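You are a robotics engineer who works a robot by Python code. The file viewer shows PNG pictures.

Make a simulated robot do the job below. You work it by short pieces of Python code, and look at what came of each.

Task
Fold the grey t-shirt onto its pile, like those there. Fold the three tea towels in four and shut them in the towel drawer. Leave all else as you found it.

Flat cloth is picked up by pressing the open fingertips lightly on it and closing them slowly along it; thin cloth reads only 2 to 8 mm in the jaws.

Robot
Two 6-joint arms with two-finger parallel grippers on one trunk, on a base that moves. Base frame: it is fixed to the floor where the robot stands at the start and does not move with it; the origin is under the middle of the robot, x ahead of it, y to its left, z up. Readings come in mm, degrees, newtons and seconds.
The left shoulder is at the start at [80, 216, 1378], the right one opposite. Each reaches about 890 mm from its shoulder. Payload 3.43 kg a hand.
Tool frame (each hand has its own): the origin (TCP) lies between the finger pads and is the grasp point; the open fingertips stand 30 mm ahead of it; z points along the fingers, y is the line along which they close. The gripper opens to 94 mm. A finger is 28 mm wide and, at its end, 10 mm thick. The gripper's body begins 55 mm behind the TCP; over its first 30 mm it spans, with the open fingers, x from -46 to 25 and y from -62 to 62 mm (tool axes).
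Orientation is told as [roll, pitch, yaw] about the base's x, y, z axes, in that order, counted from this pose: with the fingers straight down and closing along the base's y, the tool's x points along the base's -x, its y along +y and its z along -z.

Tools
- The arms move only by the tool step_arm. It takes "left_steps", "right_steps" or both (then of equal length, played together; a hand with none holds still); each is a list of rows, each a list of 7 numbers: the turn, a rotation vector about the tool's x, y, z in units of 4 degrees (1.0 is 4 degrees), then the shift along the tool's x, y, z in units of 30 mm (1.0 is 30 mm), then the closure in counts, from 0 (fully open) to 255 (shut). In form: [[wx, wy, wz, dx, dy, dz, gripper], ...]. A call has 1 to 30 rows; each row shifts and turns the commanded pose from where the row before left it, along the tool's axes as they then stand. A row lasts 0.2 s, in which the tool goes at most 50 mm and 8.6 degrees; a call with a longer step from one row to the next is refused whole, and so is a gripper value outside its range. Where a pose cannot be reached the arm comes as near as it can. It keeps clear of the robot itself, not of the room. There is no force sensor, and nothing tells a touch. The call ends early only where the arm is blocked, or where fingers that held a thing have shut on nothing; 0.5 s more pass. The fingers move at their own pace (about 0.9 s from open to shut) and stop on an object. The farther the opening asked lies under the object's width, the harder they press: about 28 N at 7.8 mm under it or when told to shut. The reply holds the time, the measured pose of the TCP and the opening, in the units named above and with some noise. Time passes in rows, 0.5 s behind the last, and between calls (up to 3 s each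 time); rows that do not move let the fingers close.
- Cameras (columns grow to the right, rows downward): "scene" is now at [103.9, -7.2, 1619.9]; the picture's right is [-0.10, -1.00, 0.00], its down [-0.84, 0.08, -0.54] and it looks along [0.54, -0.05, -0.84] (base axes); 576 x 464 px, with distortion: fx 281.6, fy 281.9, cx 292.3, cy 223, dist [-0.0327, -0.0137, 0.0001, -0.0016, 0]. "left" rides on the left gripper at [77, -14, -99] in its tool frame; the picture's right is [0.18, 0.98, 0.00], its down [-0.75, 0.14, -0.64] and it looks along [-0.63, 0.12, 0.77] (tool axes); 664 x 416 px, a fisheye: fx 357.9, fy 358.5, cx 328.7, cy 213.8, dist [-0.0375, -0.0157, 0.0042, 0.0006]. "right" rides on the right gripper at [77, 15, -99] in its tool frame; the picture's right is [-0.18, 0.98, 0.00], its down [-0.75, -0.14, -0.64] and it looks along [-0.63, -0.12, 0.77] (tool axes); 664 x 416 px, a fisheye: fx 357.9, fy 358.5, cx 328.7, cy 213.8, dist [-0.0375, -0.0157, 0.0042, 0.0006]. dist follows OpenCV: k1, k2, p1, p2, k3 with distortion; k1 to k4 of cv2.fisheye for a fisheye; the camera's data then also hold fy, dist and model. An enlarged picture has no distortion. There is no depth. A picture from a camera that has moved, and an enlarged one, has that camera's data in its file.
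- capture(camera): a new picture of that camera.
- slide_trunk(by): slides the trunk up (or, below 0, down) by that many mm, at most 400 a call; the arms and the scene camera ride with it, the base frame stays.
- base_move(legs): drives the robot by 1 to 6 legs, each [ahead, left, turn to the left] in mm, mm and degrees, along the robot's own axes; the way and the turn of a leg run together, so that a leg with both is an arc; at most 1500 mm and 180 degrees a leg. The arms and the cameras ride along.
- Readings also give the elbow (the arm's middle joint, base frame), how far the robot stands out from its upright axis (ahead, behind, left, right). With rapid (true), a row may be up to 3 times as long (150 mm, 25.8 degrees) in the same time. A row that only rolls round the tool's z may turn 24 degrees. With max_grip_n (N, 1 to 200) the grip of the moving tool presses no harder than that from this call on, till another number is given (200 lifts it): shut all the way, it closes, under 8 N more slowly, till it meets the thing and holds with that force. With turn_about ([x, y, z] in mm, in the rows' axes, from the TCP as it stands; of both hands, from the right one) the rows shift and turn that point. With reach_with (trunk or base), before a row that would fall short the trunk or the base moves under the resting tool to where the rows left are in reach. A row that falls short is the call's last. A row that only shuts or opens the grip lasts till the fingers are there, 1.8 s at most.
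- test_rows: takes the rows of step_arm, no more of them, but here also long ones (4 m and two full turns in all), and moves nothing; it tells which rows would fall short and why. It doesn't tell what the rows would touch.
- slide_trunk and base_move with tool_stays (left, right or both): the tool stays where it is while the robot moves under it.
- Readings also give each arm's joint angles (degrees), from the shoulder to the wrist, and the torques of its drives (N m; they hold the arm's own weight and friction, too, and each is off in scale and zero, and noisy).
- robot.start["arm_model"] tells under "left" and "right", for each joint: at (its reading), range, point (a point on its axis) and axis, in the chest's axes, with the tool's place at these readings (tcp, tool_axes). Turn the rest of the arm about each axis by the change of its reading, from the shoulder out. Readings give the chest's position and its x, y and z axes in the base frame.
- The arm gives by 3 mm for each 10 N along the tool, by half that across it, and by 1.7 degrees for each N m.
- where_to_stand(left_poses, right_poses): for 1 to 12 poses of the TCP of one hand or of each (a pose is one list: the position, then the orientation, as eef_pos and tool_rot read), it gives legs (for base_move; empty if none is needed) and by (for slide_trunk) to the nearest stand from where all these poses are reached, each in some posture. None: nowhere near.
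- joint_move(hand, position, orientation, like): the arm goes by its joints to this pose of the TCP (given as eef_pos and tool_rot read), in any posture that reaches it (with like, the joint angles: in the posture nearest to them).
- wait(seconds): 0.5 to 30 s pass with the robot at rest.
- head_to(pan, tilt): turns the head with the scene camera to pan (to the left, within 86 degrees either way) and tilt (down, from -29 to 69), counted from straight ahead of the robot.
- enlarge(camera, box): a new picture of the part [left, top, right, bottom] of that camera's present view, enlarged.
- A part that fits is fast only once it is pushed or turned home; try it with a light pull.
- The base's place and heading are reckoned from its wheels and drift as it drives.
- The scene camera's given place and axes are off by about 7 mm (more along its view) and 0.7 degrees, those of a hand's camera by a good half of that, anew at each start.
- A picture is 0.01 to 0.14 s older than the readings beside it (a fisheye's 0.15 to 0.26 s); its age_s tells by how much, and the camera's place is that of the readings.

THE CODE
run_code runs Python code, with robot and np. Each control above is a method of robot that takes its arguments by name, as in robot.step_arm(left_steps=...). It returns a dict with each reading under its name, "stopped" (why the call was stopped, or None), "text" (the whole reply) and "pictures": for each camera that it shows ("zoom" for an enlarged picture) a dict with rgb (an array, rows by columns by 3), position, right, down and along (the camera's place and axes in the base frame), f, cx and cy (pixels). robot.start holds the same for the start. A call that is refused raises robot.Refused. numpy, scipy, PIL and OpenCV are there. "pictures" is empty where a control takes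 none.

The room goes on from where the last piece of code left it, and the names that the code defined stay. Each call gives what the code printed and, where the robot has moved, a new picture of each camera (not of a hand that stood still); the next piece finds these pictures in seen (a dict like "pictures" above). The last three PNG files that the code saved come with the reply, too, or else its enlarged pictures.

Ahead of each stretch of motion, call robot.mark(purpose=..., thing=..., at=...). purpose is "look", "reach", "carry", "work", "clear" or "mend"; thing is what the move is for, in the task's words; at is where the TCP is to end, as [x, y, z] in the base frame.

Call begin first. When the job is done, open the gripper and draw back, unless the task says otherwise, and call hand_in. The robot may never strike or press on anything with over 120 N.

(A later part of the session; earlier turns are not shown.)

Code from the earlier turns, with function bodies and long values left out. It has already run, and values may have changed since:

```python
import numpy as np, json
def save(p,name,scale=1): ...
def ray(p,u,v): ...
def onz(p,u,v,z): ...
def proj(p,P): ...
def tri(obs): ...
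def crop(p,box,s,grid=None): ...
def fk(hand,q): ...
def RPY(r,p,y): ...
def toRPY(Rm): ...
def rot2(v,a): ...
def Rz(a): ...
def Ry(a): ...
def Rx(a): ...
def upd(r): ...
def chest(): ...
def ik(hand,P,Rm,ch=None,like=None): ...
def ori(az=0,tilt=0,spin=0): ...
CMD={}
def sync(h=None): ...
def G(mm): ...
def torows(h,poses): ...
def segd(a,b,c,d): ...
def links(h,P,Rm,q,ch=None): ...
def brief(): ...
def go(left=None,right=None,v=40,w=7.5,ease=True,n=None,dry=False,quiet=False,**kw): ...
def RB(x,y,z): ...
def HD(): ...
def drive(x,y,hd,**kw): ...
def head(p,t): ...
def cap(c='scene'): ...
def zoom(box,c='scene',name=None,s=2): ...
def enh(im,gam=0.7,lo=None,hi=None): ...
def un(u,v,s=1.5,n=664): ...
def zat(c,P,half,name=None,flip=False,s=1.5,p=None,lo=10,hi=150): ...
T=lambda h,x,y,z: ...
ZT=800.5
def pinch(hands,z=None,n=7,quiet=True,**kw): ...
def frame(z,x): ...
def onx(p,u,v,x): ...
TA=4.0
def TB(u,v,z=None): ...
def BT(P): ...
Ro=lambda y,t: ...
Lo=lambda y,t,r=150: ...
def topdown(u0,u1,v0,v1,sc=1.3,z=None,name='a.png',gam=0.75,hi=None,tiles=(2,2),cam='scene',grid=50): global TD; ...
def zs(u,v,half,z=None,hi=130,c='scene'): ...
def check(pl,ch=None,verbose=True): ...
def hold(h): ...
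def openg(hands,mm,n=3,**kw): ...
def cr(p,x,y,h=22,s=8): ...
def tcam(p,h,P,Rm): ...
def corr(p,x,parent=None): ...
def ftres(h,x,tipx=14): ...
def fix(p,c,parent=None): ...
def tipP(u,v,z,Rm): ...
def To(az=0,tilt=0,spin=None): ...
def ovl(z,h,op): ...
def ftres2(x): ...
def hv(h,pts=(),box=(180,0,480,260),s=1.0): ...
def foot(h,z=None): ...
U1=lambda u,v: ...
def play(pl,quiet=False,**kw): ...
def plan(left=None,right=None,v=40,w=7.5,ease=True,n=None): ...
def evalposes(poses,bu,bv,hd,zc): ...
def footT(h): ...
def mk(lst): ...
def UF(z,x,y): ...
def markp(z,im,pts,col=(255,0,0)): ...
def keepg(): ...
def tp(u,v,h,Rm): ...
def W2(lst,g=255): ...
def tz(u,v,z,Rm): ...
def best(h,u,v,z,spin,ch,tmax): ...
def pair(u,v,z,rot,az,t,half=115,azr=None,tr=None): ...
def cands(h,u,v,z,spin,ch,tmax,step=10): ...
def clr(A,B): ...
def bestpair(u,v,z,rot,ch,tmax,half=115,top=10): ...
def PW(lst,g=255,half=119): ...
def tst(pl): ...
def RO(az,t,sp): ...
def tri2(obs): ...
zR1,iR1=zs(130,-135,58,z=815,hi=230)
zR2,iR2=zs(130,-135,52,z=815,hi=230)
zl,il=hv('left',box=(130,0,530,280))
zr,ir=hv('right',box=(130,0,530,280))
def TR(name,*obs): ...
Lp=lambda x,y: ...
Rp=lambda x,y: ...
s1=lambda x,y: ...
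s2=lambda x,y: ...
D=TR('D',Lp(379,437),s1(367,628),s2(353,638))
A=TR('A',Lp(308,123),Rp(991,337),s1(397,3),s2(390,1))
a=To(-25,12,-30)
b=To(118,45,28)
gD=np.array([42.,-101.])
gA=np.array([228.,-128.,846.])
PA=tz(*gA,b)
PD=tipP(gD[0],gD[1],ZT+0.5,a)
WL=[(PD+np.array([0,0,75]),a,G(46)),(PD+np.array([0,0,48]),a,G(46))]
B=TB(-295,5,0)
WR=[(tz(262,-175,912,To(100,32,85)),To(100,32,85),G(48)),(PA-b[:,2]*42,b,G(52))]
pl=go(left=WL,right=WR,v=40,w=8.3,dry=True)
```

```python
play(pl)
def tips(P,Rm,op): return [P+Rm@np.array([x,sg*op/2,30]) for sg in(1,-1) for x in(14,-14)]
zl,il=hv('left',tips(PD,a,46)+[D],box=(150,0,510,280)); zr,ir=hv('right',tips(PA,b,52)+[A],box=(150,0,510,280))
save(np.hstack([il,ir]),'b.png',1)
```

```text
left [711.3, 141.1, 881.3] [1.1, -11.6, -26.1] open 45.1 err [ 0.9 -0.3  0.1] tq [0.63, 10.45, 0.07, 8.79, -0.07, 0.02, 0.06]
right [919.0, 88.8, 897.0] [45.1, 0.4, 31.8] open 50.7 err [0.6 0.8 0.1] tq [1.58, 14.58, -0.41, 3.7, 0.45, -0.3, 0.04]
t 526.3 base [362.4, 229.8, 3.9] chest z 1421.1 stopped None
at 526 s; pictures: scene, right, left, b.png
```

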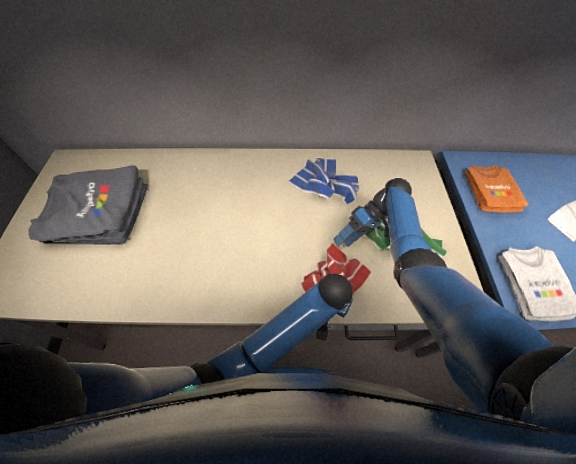

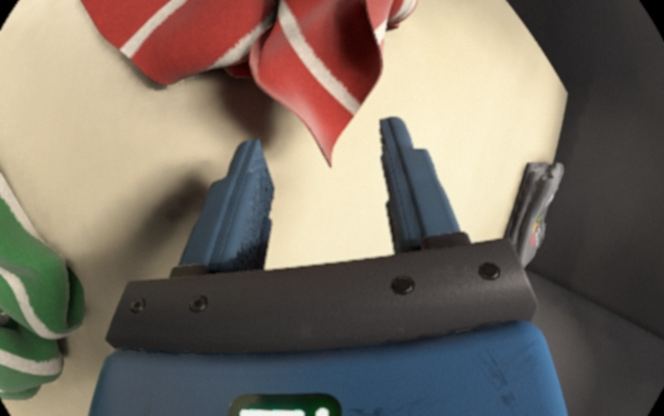

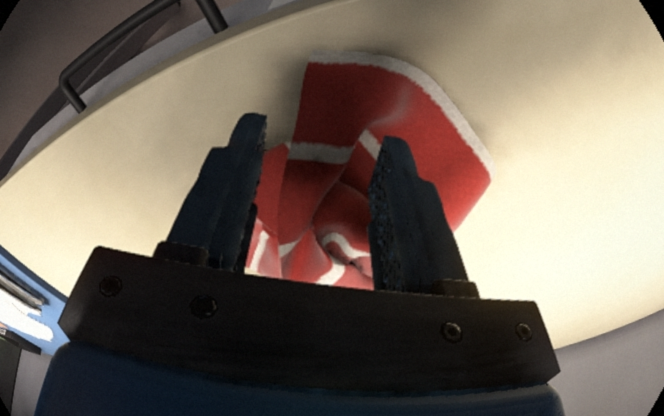

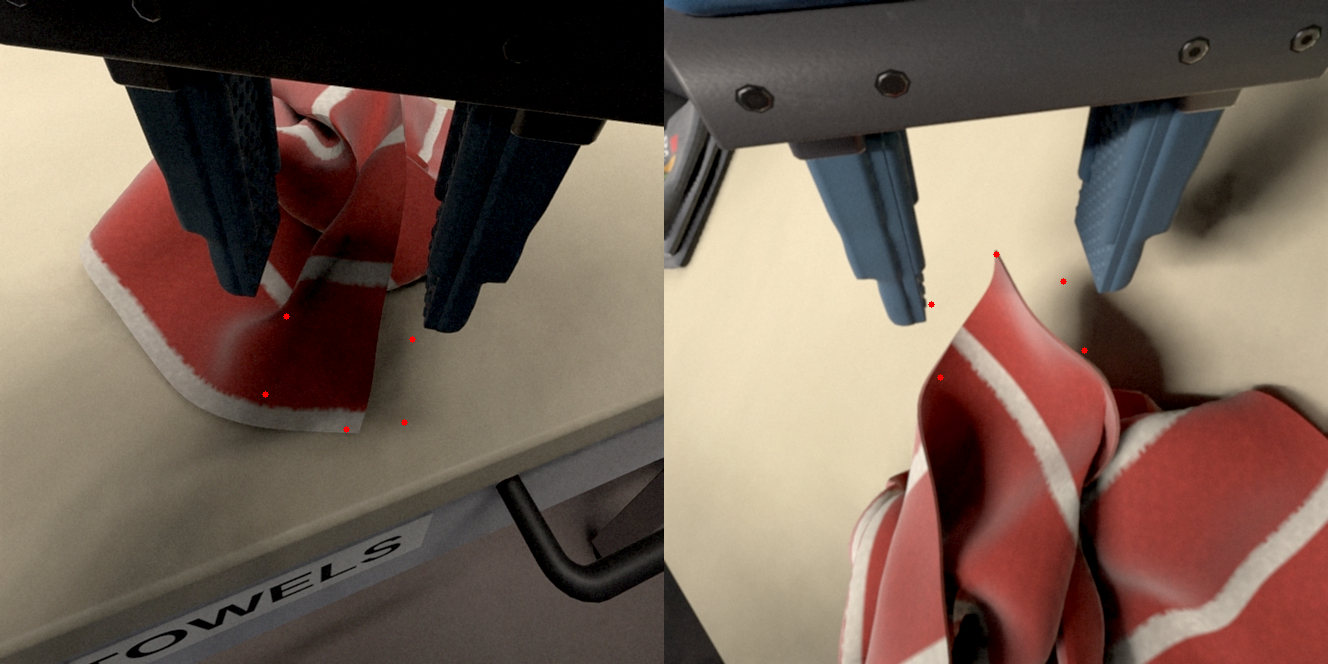

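```python
low=b[:,1]*np.sign(-b[2,1])
PA2=PA+low*3-b[:,0]*2
go(right=[(PA2,b,G(54))],v=16,quiet=True)
robot.mark(purpose='work',thing='red tea towel: pinch two corners',at=[float(x) for x in PA2])
pinch(['right'],n=5)
PD2=tipP(45,-104,ZT+0.3,a)
go(left=[(PD2,a,G(46))],v=16,quiet=True)
pinch(['left'],n=6)
zl,il=hv('left',box=(150,0,510,280)); zr,ir=hv('right',box=(150,0,510,280))
save(np.hstack([il,ir]),'b.png',1)
```

```text
pinch [('right', 2.0, [905.5, 112.2, 864.6])]
pinch [('left', 7.8, [713.7, 139.0, 833.6])]
at 539 s; pictures: scene, right, left, b.png
```

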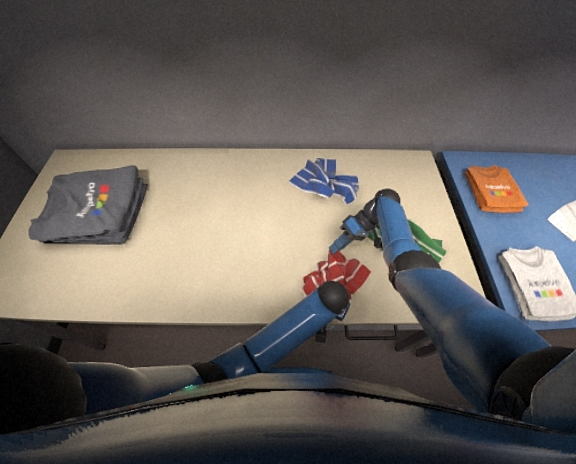

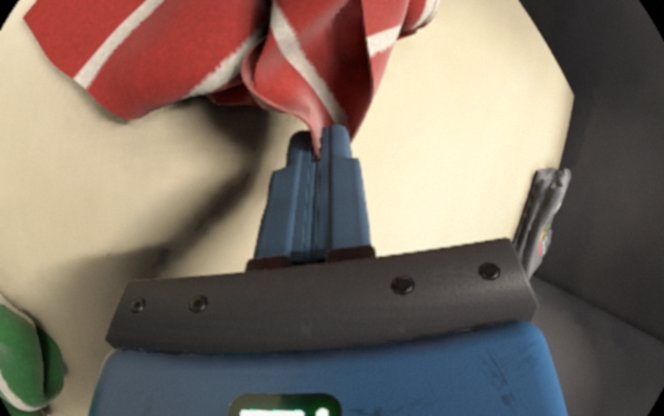

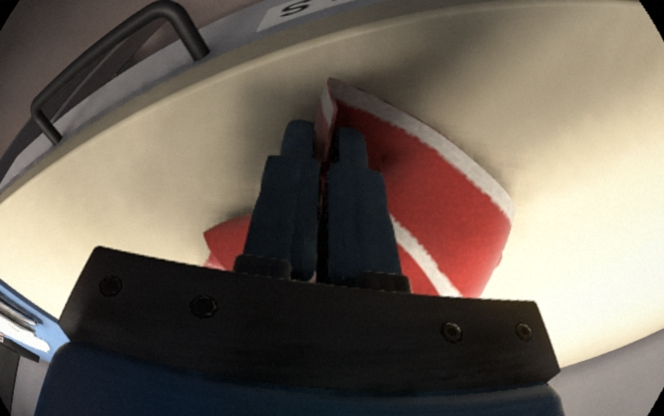

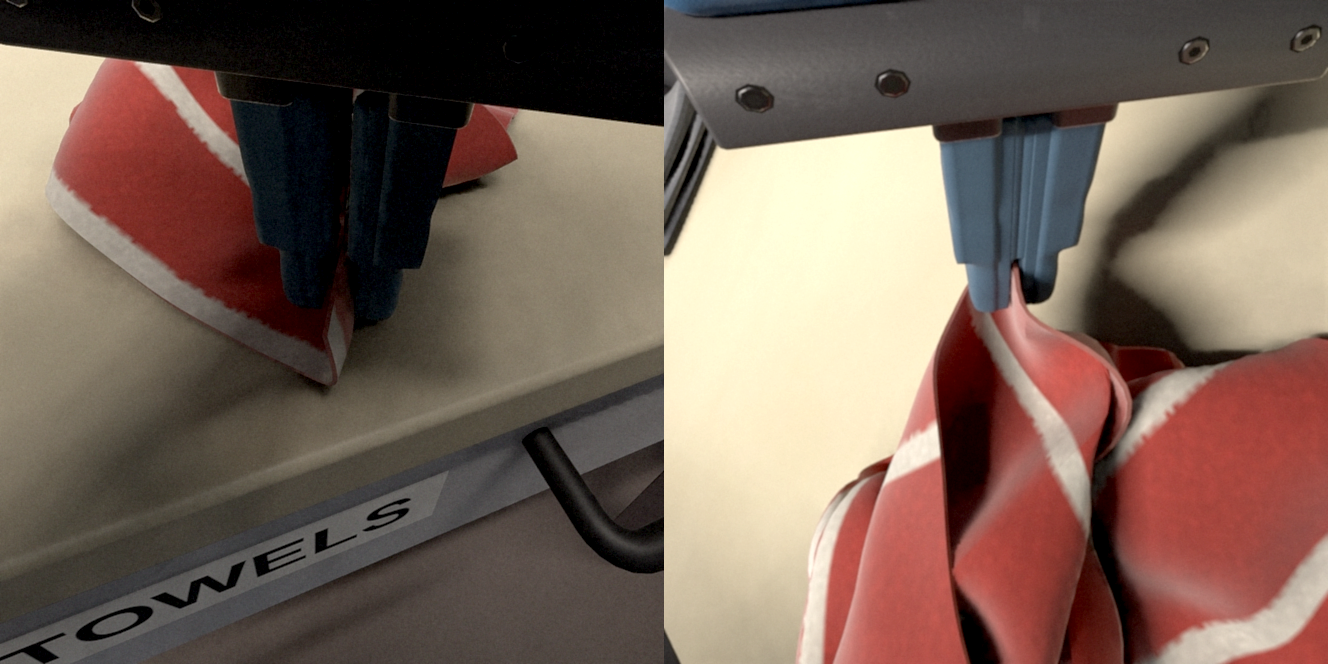

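```python
def wp(u,v,z,az,t,sp,g=255): Rm=To(az,t,sp); return (tz(u,v,z,Rm),Rm,g)
WL=[wp(65,-65,890,-20,18,-42),wp(135,40,1020,-15,36,-68),wp(215,125,1140,-20,52,-90)]
WR=[wp(228,-165,925,100,46,42),wp(232,-160,1035,70,50,68),wp(215,-107,1140,45,58,90)]
pl=go(left=WL,right=WR,v=32,w=7,dry=True); tst(pl)
c,A_=chest(); ch=(np.array([c[0],c[1],1506]),A_)
for u,z in [(215,1225),(120,1120),(10,1010),(110,980),(190,850)]:
    for t in (20,35,50):
        l=wp(u,125,z,-20,t,-90); r_=wp(u,-107,z,55,t+10,90)
        print(u,z,t,[round(ik(h,x[0],x[1],ch_)[1]) for ch_ in(ch,(c,A_)) for h,x in(('left',l),('right',r_))],end=' | ')
    print()
```

```text
left rows 29 margin 4.6 at 27 [ -8  -1   0 142   9 -90 -77] jump 4
right rows 29 margin 4.0 at 7 [  15   20    0   78   45 -111  -48] jump 8
arm-arm clearance 83 at 1
left arm-table 184 at 0 hand body-table 89 at 0
right arm-table 161 at 0 hand body-table 65 at 0
every row is in reach
215 1225 20 [-16, -10, -30, -22] | 215 1225 35 [0, 4, -17, -7] | 215 1225 50 [5, 18, 0, 9] | 
120 1120 20 [0, 5, -19, -12] | 120 1120 35 [4, 11, -5, 2] | 120 1120 50 [4, 16, -7, 5] | 
10 1010 20 [10, 12, -3, -1] | 10 1010 35 [11, 17, -4, 2] | 10 1010 50 [16, 26, 0, 10] | 
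110 980 20 [26, 29, 12, 15] | 110 980 35 [24, 32, 10, 18] | 110 980 50 [27, 40, 12, 24] | 
190 850 20 [51, 51, 36, 37] | 190 850 35 [57, 51, 42, 45] | 190 850 50 [53, 32, 44, 49] |
at 539 s; pictures: scene
```

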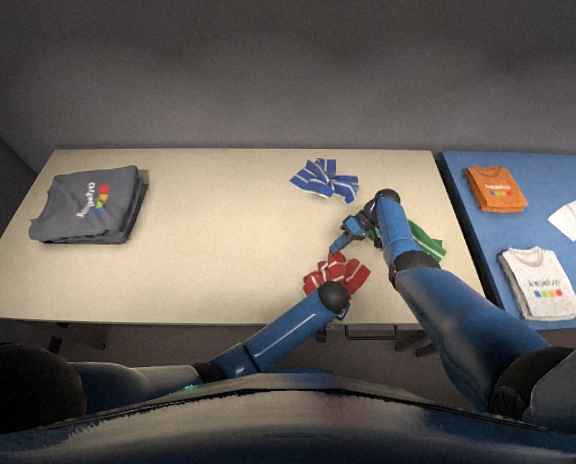

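```python
WL=[wp(65,-65,890,-20,18,-42),wp(150,40,1020,-15,36,-68),wp(250,125,1140,-20,50,-90)]
WR=[wp(228,-165,925,95,44,42),wp(240,-160,1035,70,50,68),wp(250,-105,1140,45,56,90)]
robot.mark(purpose='work',thing='red tea towel: lift and spread it',at=[float(x) for x in WL[-1][0]+[0,0,85]])
go(left=WL,right=WR,v=32,w=7,n=19,quiet=True)
upd(robot.slide_trunk(by=85)); sync(); brief()
zS,imS=zs(250,10,110,z=1080,hi=200); save(imS,'a.png',1.5)
```

```text
left [874.3, 388.3, 1243.4] [48.3, -15.3, -93.2] open 2.8 err [0. 0. 0.] tq [6.26, 9.99, -0.06, 8.39, -2.14, 0.59, 0.1]
right [894.8, 140.8, 1242.0] [-46.8, -36.8, 110.9] open 2.0 err [0. 0. 0.] tq [6.34, 8.22, -0.48, 3.55, -1.64, 0.57, -0.06]
t 544.9 base [362.4, 229.8, 3.9] chest z 1505.8 stopped None
at 546 s; pictures: scene, right, left, a.png
```

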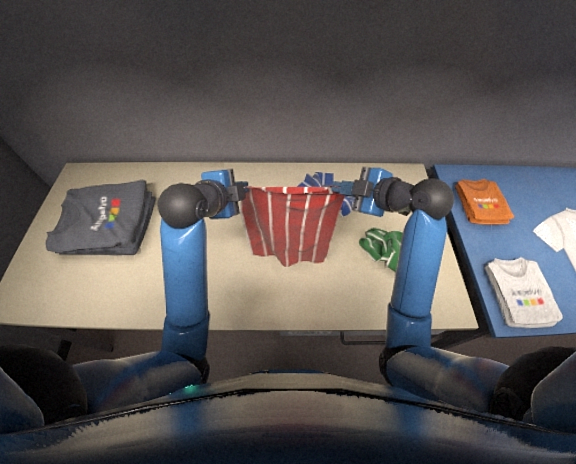

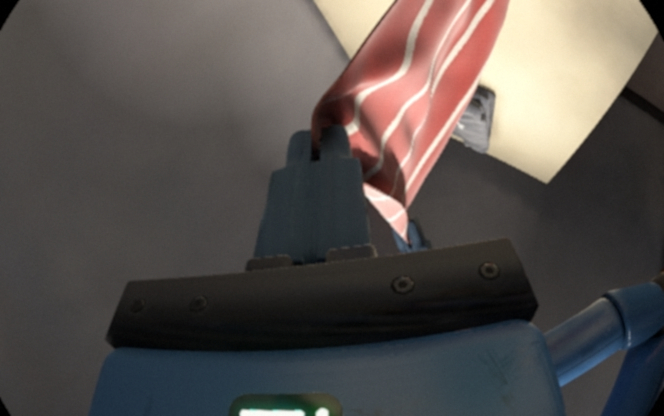

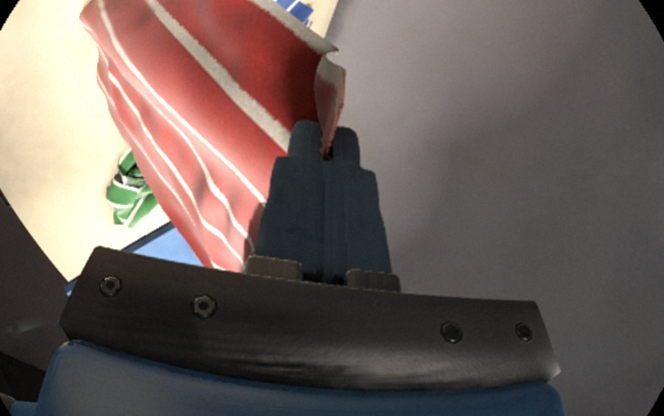

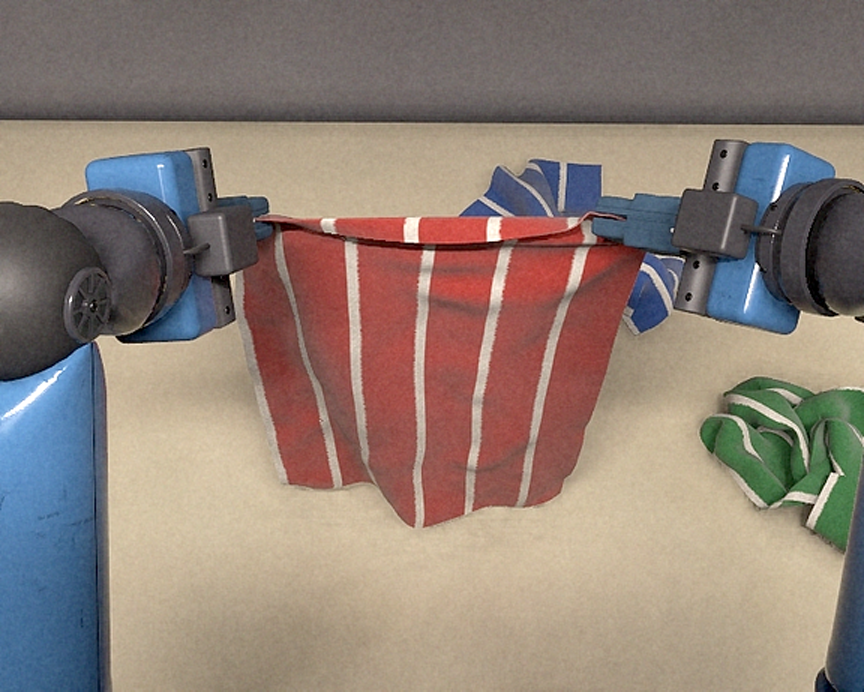

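```python
ev=Rz(TA)@np.array([0,1.,0]); eu=Rz(TA)@np.array([1.,0,0]); ez=np.array([0,0,1.])
go(left=[(CMD['left'][0]-ev*5,None,255)],right=[(CMD['right'][0]+ev*5,None,255)],v=10,quiet=True); brief()
zS,imS=zs(250,10,70,z=900,hi=200); save(imS,'a.png',1.5)
zl,il=hv('left',box=(30,0,330,240)); save(il,'b.png',1.2)
print([BT(T(h,0,0,30)).round() for h in('left','right')])
```

```text
left [874.9, 386.3, 1243.8] [48.3, -15.2, -92.9] open 2.8 err [0.3 3.  0.4] tq [3.19, 10.0, 0.12, 7.62, -0.9, 0.8, 0.05]
right [895.1, 143.8, 1241.9] [-46.7, -36.5, 110.4] open 2.0 err [ 0.6 -2.  -0.1] tq [2.93, 7.54, -0.68, 3.65, -0.65, 0.66, 0.0]
t 547.9 base [362.4, 229.8, 3.9] chest z 1505.8 stopped None
[array([ 251.,  120., 1225.]), array([ 250.,  -98., 1225.])]
at 549 s; pictures: scene, a.png, b.png
```

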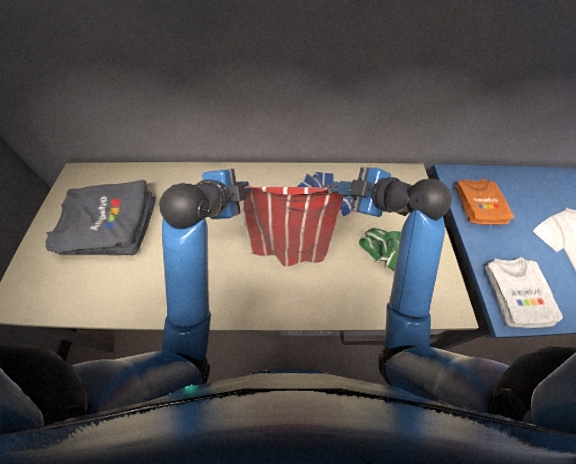

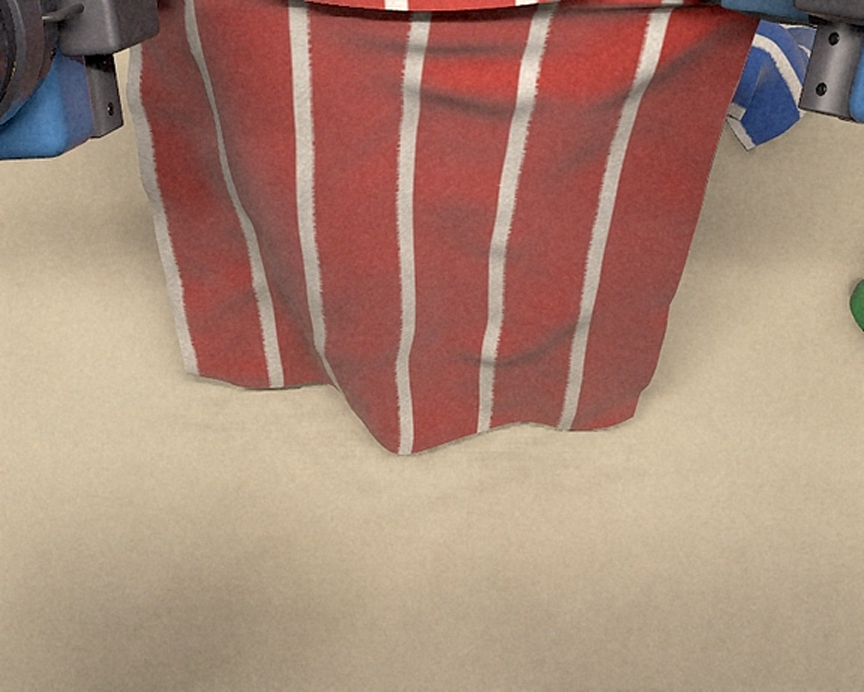

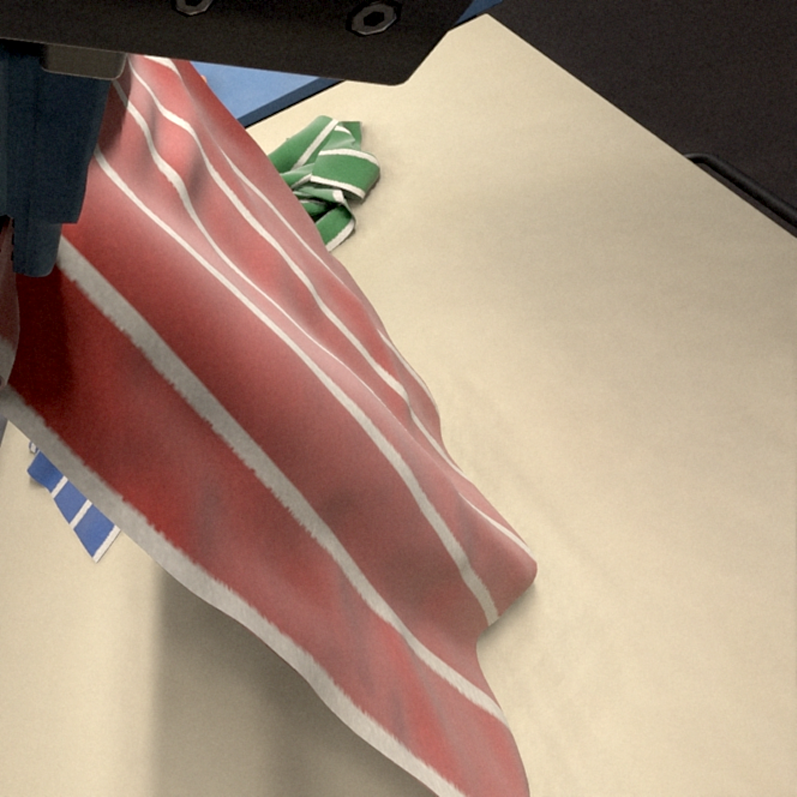

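```python
S_=lambda x,y:(zS,x/1.5,y/1.5); Lp=lambda x,y:(zl,*UF(zl,x/1.2,y/1.2))
TR('#3',S_(405,455),Lp(534,566)); TR('#1',S_(277,387),Lp(504,720)); TR('#2',S_(331,384),Lp(492,622))
for z in(800,810,830): print([BT(onz(*S_(x,y),z)).round() for x,y in[(190,375),(633,420)]])
```

```text
#3 [226.  25. 817.] [1.9 1.9]
#1 [263.  99. 835.] [3.1 3.1]
#2 [250.  68. 860.] [0.4 0.4]
[array([285., 158., 800.]), array([ 255., -110.,  800.])]
[array([280., 156., 810.]), array([ 250., -109.,  810.])]
[array([270., 153., 830.]), array([ 241., -106.,  830.])]
at 549 s; pictures: none, as the robot has not moved
```

```python
go(left=[(CMD['left'][0]-ev*3+ez*12,None,255)],right=[(CMD['right'][0]+ev*3+ez*12,None,255)],v=12,quiet=True)
B=TB(-385,250,0)
robot.mark(purpose='carry',thing='red tea towel to the free part of the table',at=[float(x) for x in TB(20,365,1240)])
drive(B[0],B[1],TA)
print([BT(T(h,0,0,30)).round() for h in('left','right')])
def two(lst,vc,half,azl=-15,azr=40,dt=6,spl=-90,spr=90,g=255):
    return dict(left=[wp(u,vc+half,ZT+h,azl,t,spl,g) for u,h,t in lst],right=[wp(u,vc-half,ZT+h,azr,t+dt,spr,g) for u,h,t in lst])
W=two([(70,432,50),(22,418,48),(70,375,45),(150,300,42),(240,225,42),(285,185,42)],255,107)
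pl=go(**W,v=26,dry=True); tst(pl)
```

```text
left [767.5, 625.0, 1255.5] [48.2, -15.4, -92.6] open 2.8 err [0. 0. 0.] tq [2.02, 9.56, 0.12, 7.36, -0.13, 0.83, 0.01]
right [788.2, 387.7, 1253.5] [-46.3, -36.2, 109.8] open 2.0 err [0. 0. 0.] tq [1.51, 7.75, -0.4, 4.06, -0.19, 0.71, -0.02]
t 552.6 base [252.0, 468.6, 3.9] chest z 1505.8 stopped None
[array([ 160.,  365., 1236.]), array([ 161.,  153., 1237.])]
left rows 21 margin -9.4 at 5 [-21 -13   0 156  -5 -96 -71] jump 7
right rows 21 margin -5.4 at 5 [  4 -14   0 152  35 -93 -78] jump 7
arm-arm clearance 174 at 14
left arm-table 305 at 20 hand body-table 204 at 20
right arm-table 287 at 20 hand body-table 195 at 20
left hand would fall short: row 4, 5, 6 (row 4: joint 3 at its end (1 is at the shoulder); short by 25.0 mm and 1.0 degrees; another posture of the arm reaches the last pose; with reach_with the robot looks for a place from which the rows are in reach)
right hand would fall short: row 5, 6 (row 5: joint 3 at its end (1 is at the shoulder); short by 18.0 mm and 1.0 degrees; another posture of the arm reaches the last pose; with reach_with the robot looks for a place from which the rows are in reach)
at 553 s; pictures: scene, right, left
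```

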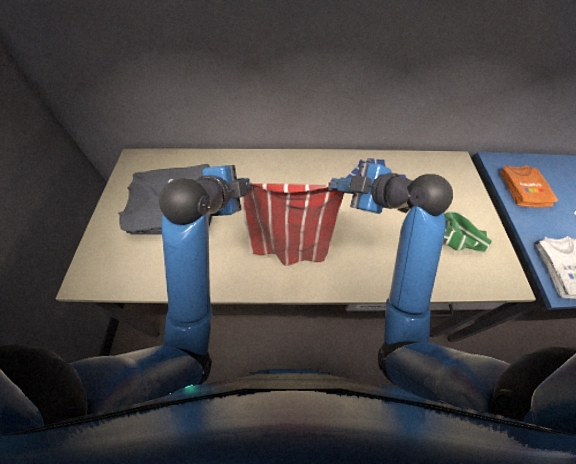

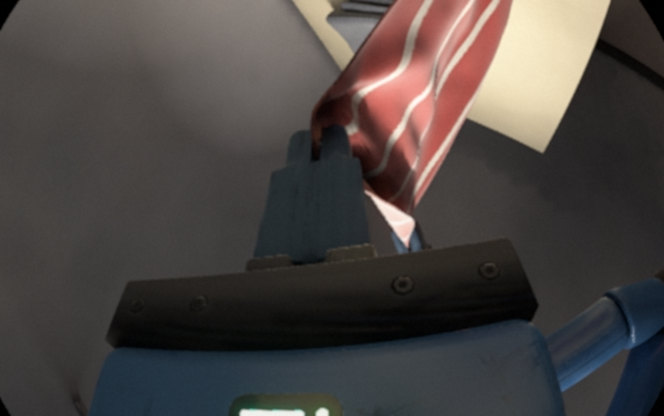

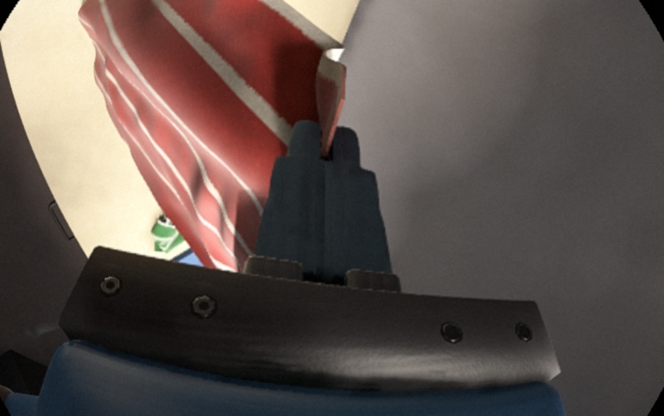

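```python
W=two([(120,434,46),(92,422,42),(135,378,42),(215,300,42),(300,228,45),(345,185,48)],255,107,azl=-25,azr=45)
pl=go(**W,v=24,dry=True); tst(pl)
```

```text
left rows 25 margin 2.8 at 3 [  -9    4    0  144   11 -106  -74] jump 6
right rows 25 margin 7.3 at 3 [   4    4    0  140   36 -103  -72] jump 8
arm-arm clearance 182 at 0
left arm-table 287 at 24 hand body-table 192 at 24
right arm-table 268 at 24 hand body-table 184 at 24
every row is in reach
at 556 s; pictures: scene
```

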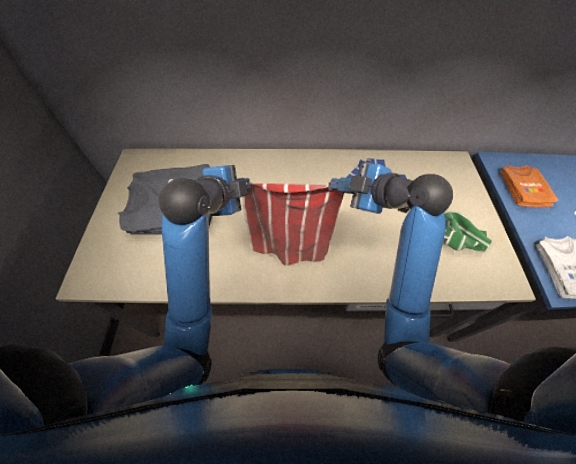

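```python
robot.mark(purpose='work',thing='red tea towel: lay it down and fold it in half',at=[float(x) for x in W['left'][-1][0]])
play(pl)
topdown(-20,560,30,480,1.7,z=ZT+2,gam=0.9)
```

```text
left [953.8, 633.9, 1005.5] [45.0, -18.1, -93.9] open 2.8 err [ 0.7 -2.3 -0.1] tq [2.63, 16.26, 0.01, 9.51, -0.1, 0.76, 0.11]
right [973.2, 395.7, 1003.1] [-44.1, -35.0, 108.5] open 2.0 err [ 0.3 -0.7 -0. ] tq [2.58, 13.36, -0.78, 4.76, 0.03, 0.57, 0.02]
t 561.3 base [252.1, 468.4, 3.9] chest z 1505.8 stopped None
at 561 s; pictures: scene, right, left, a.png
```

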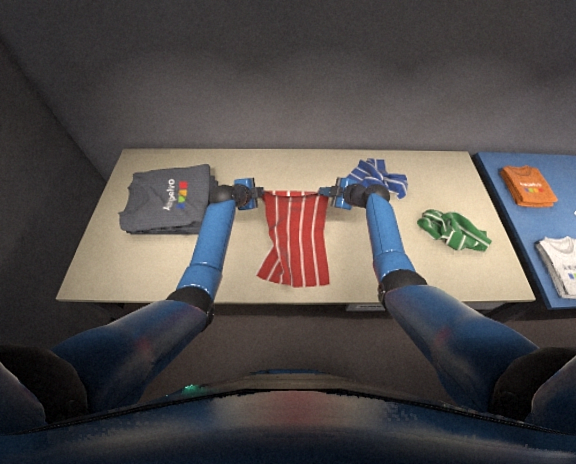

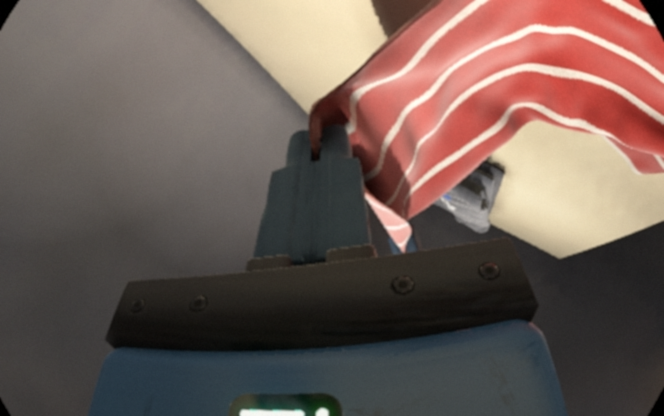

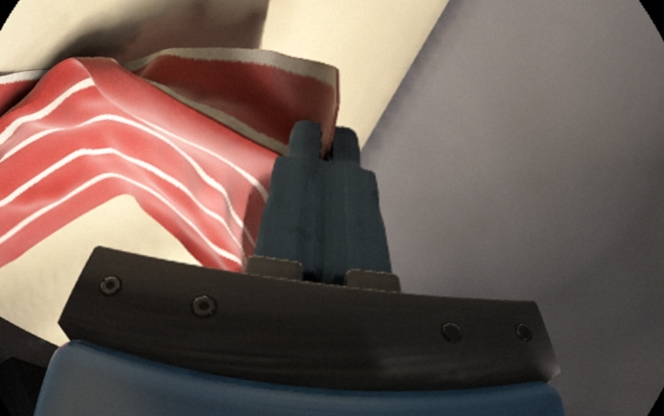

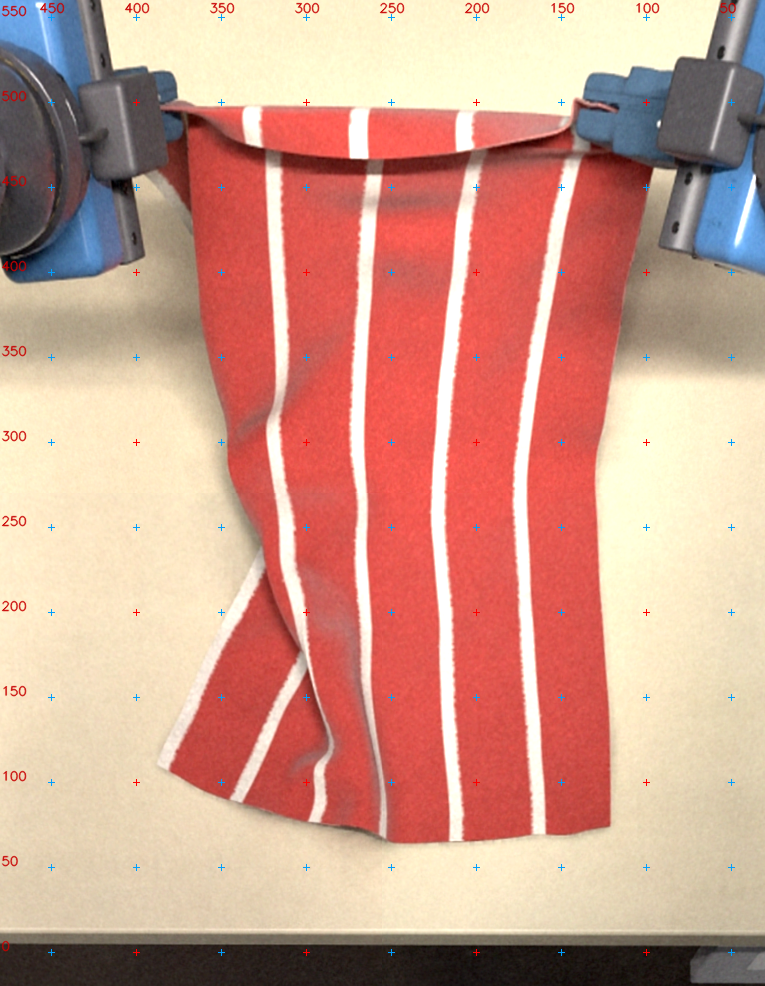

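```python
W=two([(290,245,46),(200,340,46),(135,438,48)],255,106.5,azl=22,azr=40,dt=4)
pl=go(**W,v=30,dry=True); tst(pl)
robot.mark(purpose='mend',thing='red tea towel: lift it to drop the pleat',at=[float(x) for x in W['left'][-1][0]])
if check(pl,verbose=False): play(pl)
zS,imS=zs(135,255,85,z=1030,hi=200); save(imS,'a.png',1.5)
```

```text
left rows 15 margin 8.3 at 14 [ -32   12    0  132  -39 -107  -82] jump 13
right rows 15 margin 10.5 at 14 [  2   7   0 137  32 -98 -74] jump 7
arm-arm clearance 120 at 6
left arm-table 294 at 0 hand body-table 198 at 0
right arm-table 273 at 0 hand body-table 189 at 0
every row is in reach
left [745.3, 601.6, 1258.0] [45.8, 16.1, -79.2] open 2.8 err [ 0.9 -1.7 -0.6] tq [0.41, 10.98, 0.18, 7.07, -0.47, 0.72, 0.07]
right [763.4, 382.0, 1257.0] [-44.2, -30.3, 106.5] open 2.0 err [ 1.1 -2.1  0. ] tq [0.9, 7.22, -0.34, 3.46, 0.19, 0.72, -0.1]
t 565.1 base [252.1, 468.4, 3.9] chest z 1505.8 stopped None
at 566 s; pictures: scene, right, left, a.png
```

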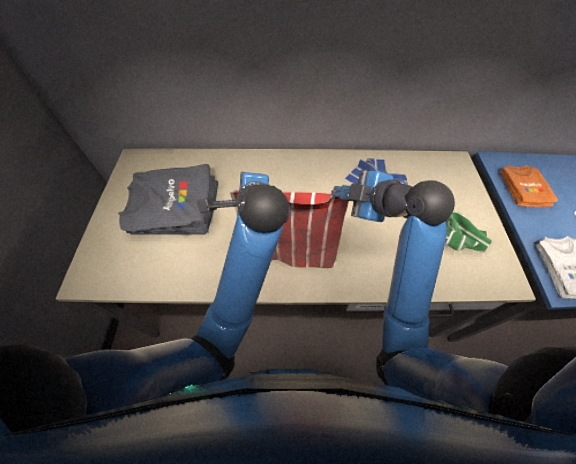

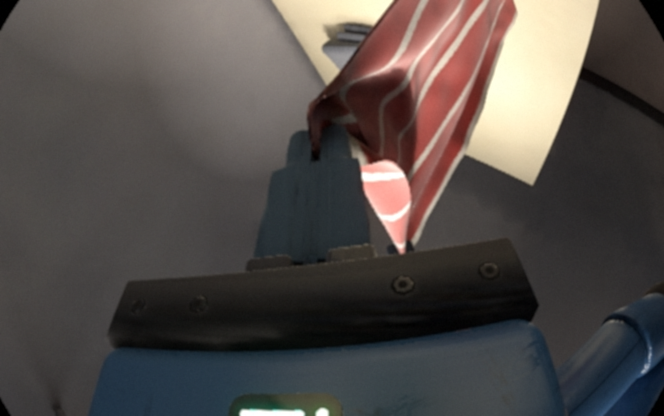

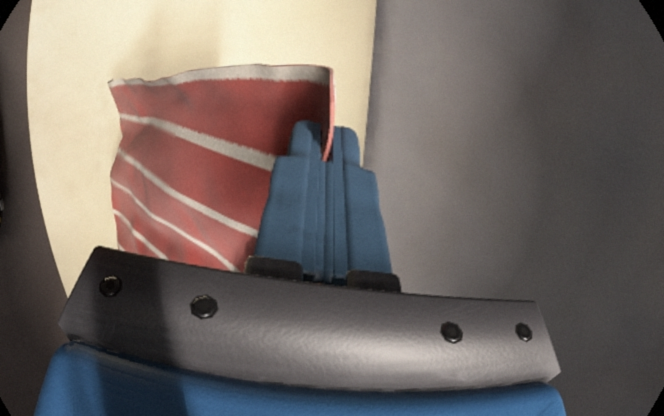

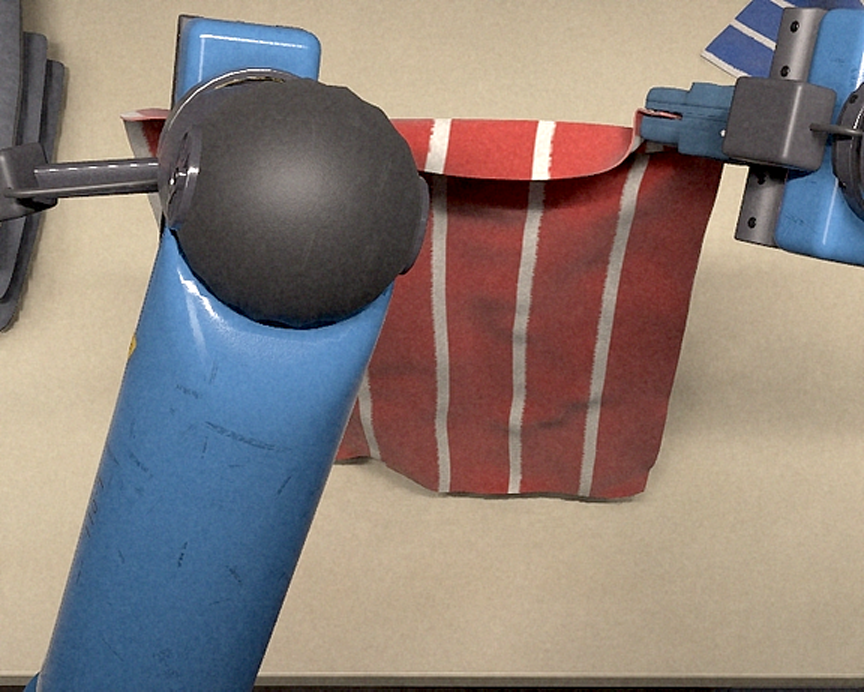

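```python
W=two([(138,420,47),(185,368,46),(262,295,46),(345,222,48),(385,186,50)],256,109.5,azl=22,azr=40,dt=4)
pl=go(**W,v=24,dry=True); tst(pl)
robot.mark(purpose='work',thing='red tea towel: lay it down and fold it in half',at=[float(x) for x in W['left'][-1][0]])
if check(pl,verbose=False): play(pl)
topdown(40,600,30,480,1.7,z=ZT+2,gam=0.9)
```

```text
left rows 28 margin 8.9 at 0 [ -31   11    0  132  -38 -106  -82] jump 7
right rows 28 margin 9.5 at 27 [   1   37    0   40   52  -43 -120] jump 8
arm-arm clearance 124 at 0
left arm-table 282 at 27 hand body-table 183 at 27
right arm-table 269 at 27 hand body-table 185 at 27
every row is in reach
left [993.3, 622.3, 1005.4] [47.6, 16.8, -78.5] open 2.8 err [ 0.4 -2.1 -0.4] tq [1.32, 19.1, 0.12, 8.88, -0.54, 0.11, 0.01]
right [1011.5, 398.0, 1003.8] [-46.2, -31.2, 107.8] open 2.0 err [ 0.1 -1.1 -0.3] tq [1.06, 14.92, -0.23, 5.09, 0.35, 0.25, 0.05]
t 573.2 base [252.1, 468.4, 3.9] chest z 1505.8 stopped None
at 573 s; pictures: scene, right, left, a.png
```

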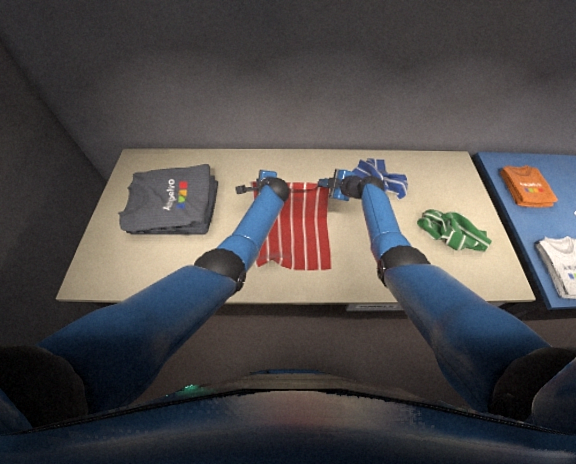

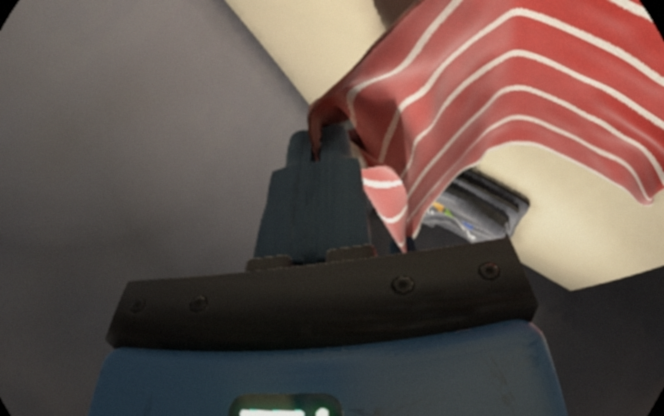

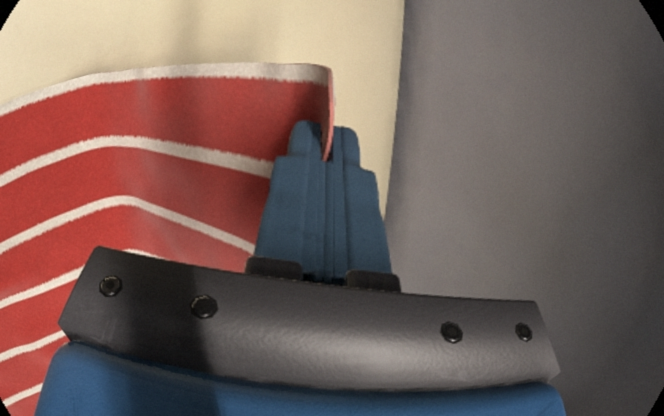

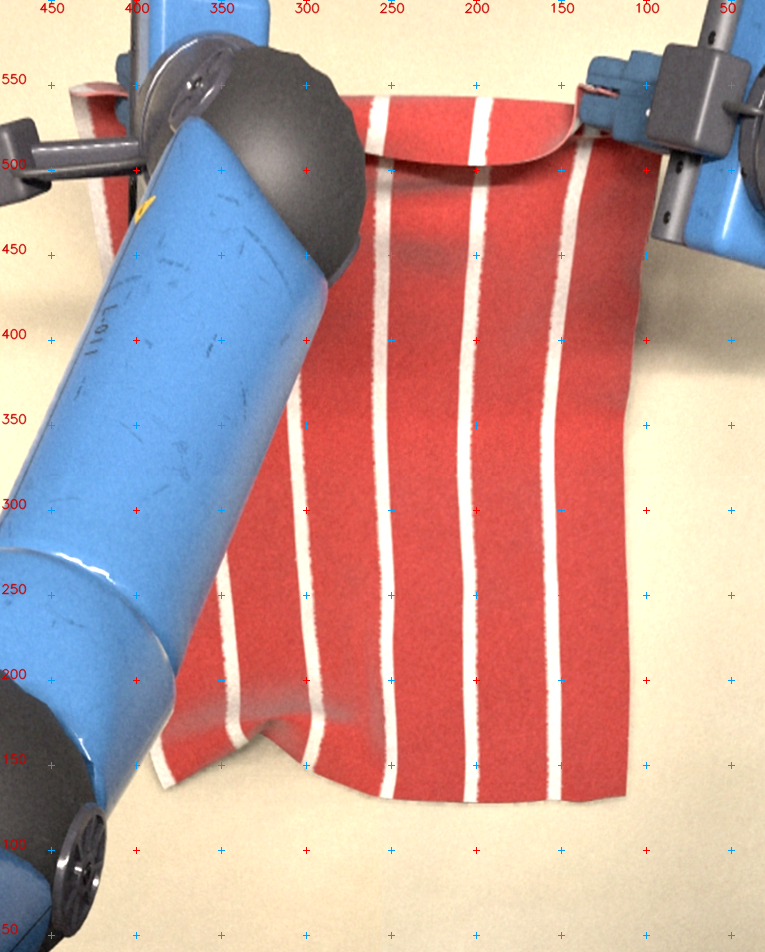

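```python
zS,imS=zs(170,320,28,z=805,hi=220); save(imS,'a.png',1.3)
zr,ir=hv('right',box=(520,60,664,260)); save(ir,'b.png',1)
```

```text
at 573 s; pictures: a.png, b.png
```

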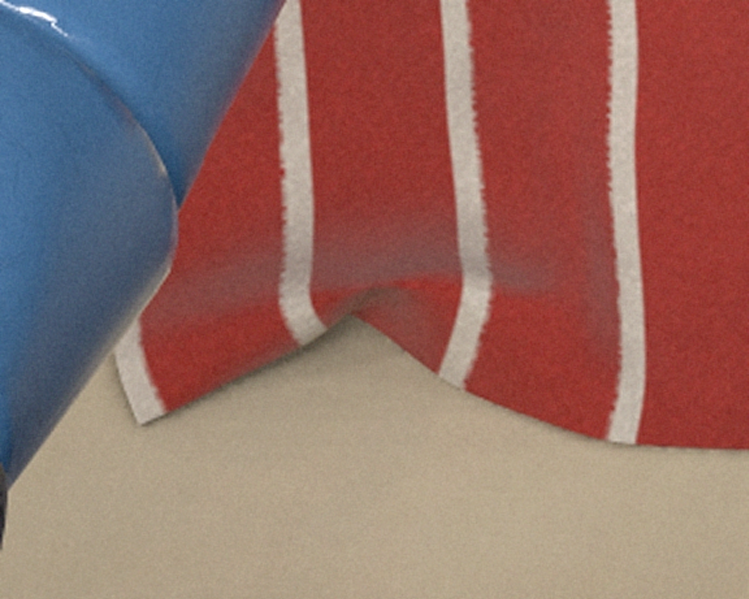

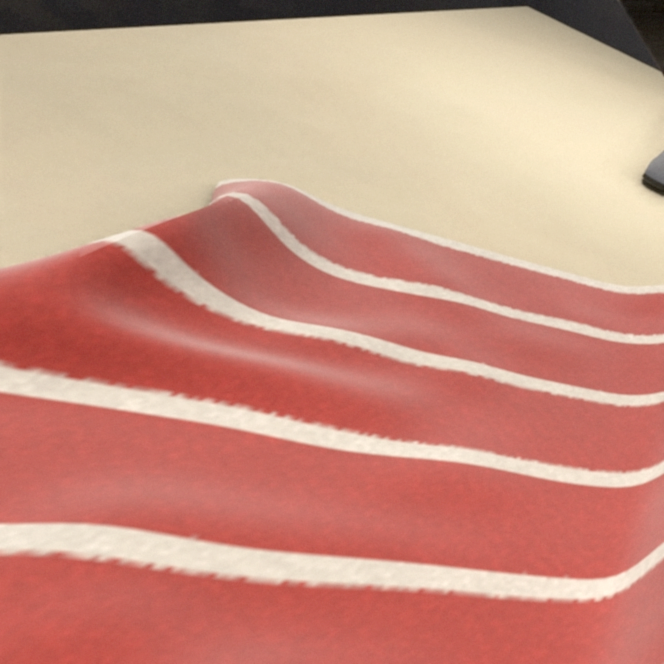

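```python
W=two([(420,190,58),(452,195,66)],256,109.5,azl=16,azr=32,dt=2)
pl=go(**W,v=22,dry=True); tst(pl)
if check(pl,verbose=False): play(pl)
topdown(40,600,30,480,1.5,z=ZT+2,gam=0.9)
```

```text
left rows 9 margin -12.1 at 8 [-16  48   0  12 -92 -29   1] jump 14
right rows 9 margin -13.9 at 8 [   1   48    0   12   97  -30 -170] jump 19
arm-arm clearance 128 at 0
left arm-table 250 at 8 hand body-table 164 at 8
right arm-table 244 at 8 hand body-table 166 at 8
left hand would fall short: row 6, 7, 8 (row 6: the arm is stretched; short by 7.0 mm and 2.0 degrees; the last pose is in reach with the trunk moved by -150.0 mm; with reach_with the robot looks for a place from which the rows are in reach)
right hand would fall short: row 6, 7, 8 (row 6: the arm is stretched; short by 9.0 mm and 2.0 degrees; the last pose is in reach with the trunk moved by -150.0 mm; with reach_with the robot looks for a place from which the rows are in reach)
at 573 s; pictures: scene, a.png
```

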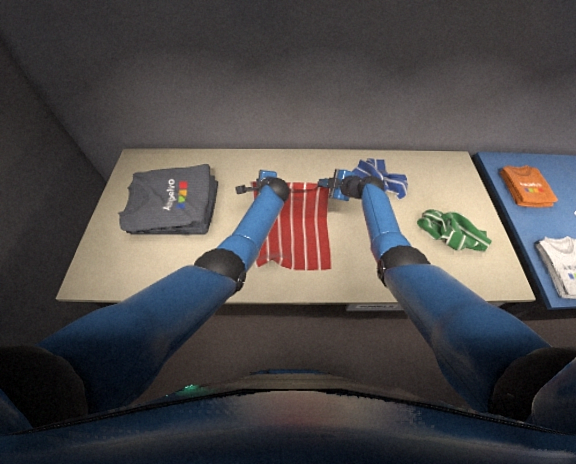

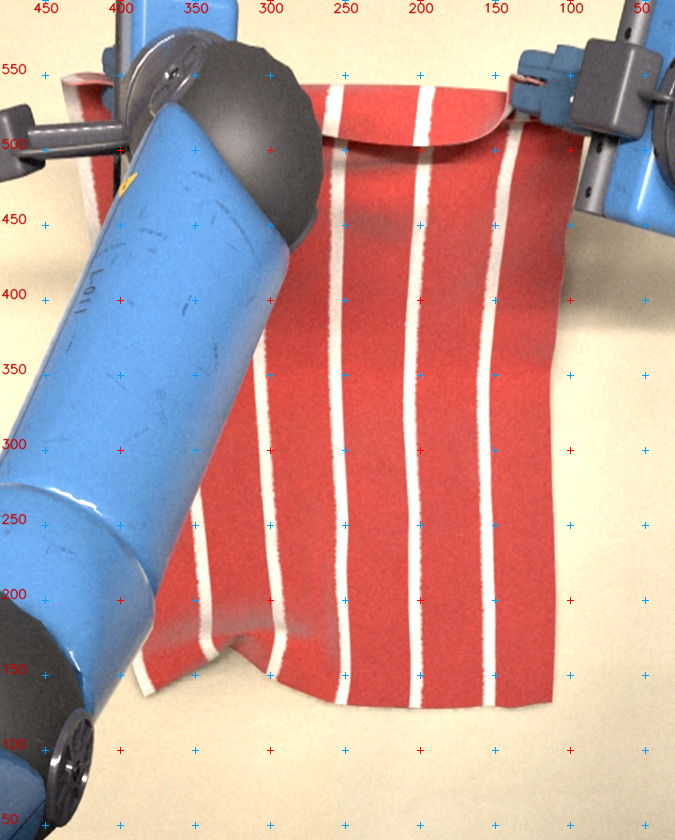

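```python
upd(robot.base_move(legs=[[72,0,0]])); sync(); brief()
print([BT(T(h,0,0,30)).round() for h in('left','right')])
topdown(90,650,30,480,1.5,z=ZT+2,gam=0.9)
```

```text
left [1064.8, 628.7, 1005.1] [47.5, 16.8, -78.4] open 2.8 err [0. 0. 0.] tq [0.8, 19.97, -0.01, 8.39, -0.65, 0.21, 0.05]
right [1083.1, 404.5, 1003.0] [-46.1, -31.2, 107.9] open 2.0 err [0. 0. 0.] tq [1.17, 15.79, -0.21, 4.61, 0.33, 0.25, 0.0]
t 575.3 base [325.8, 477.2, 3.6] chest z 1505.8 stopped None
[array([457., 365., 986.]), array([457., 147., 985.])]
at 576 s; pictures: scene, right, left, a.png
```

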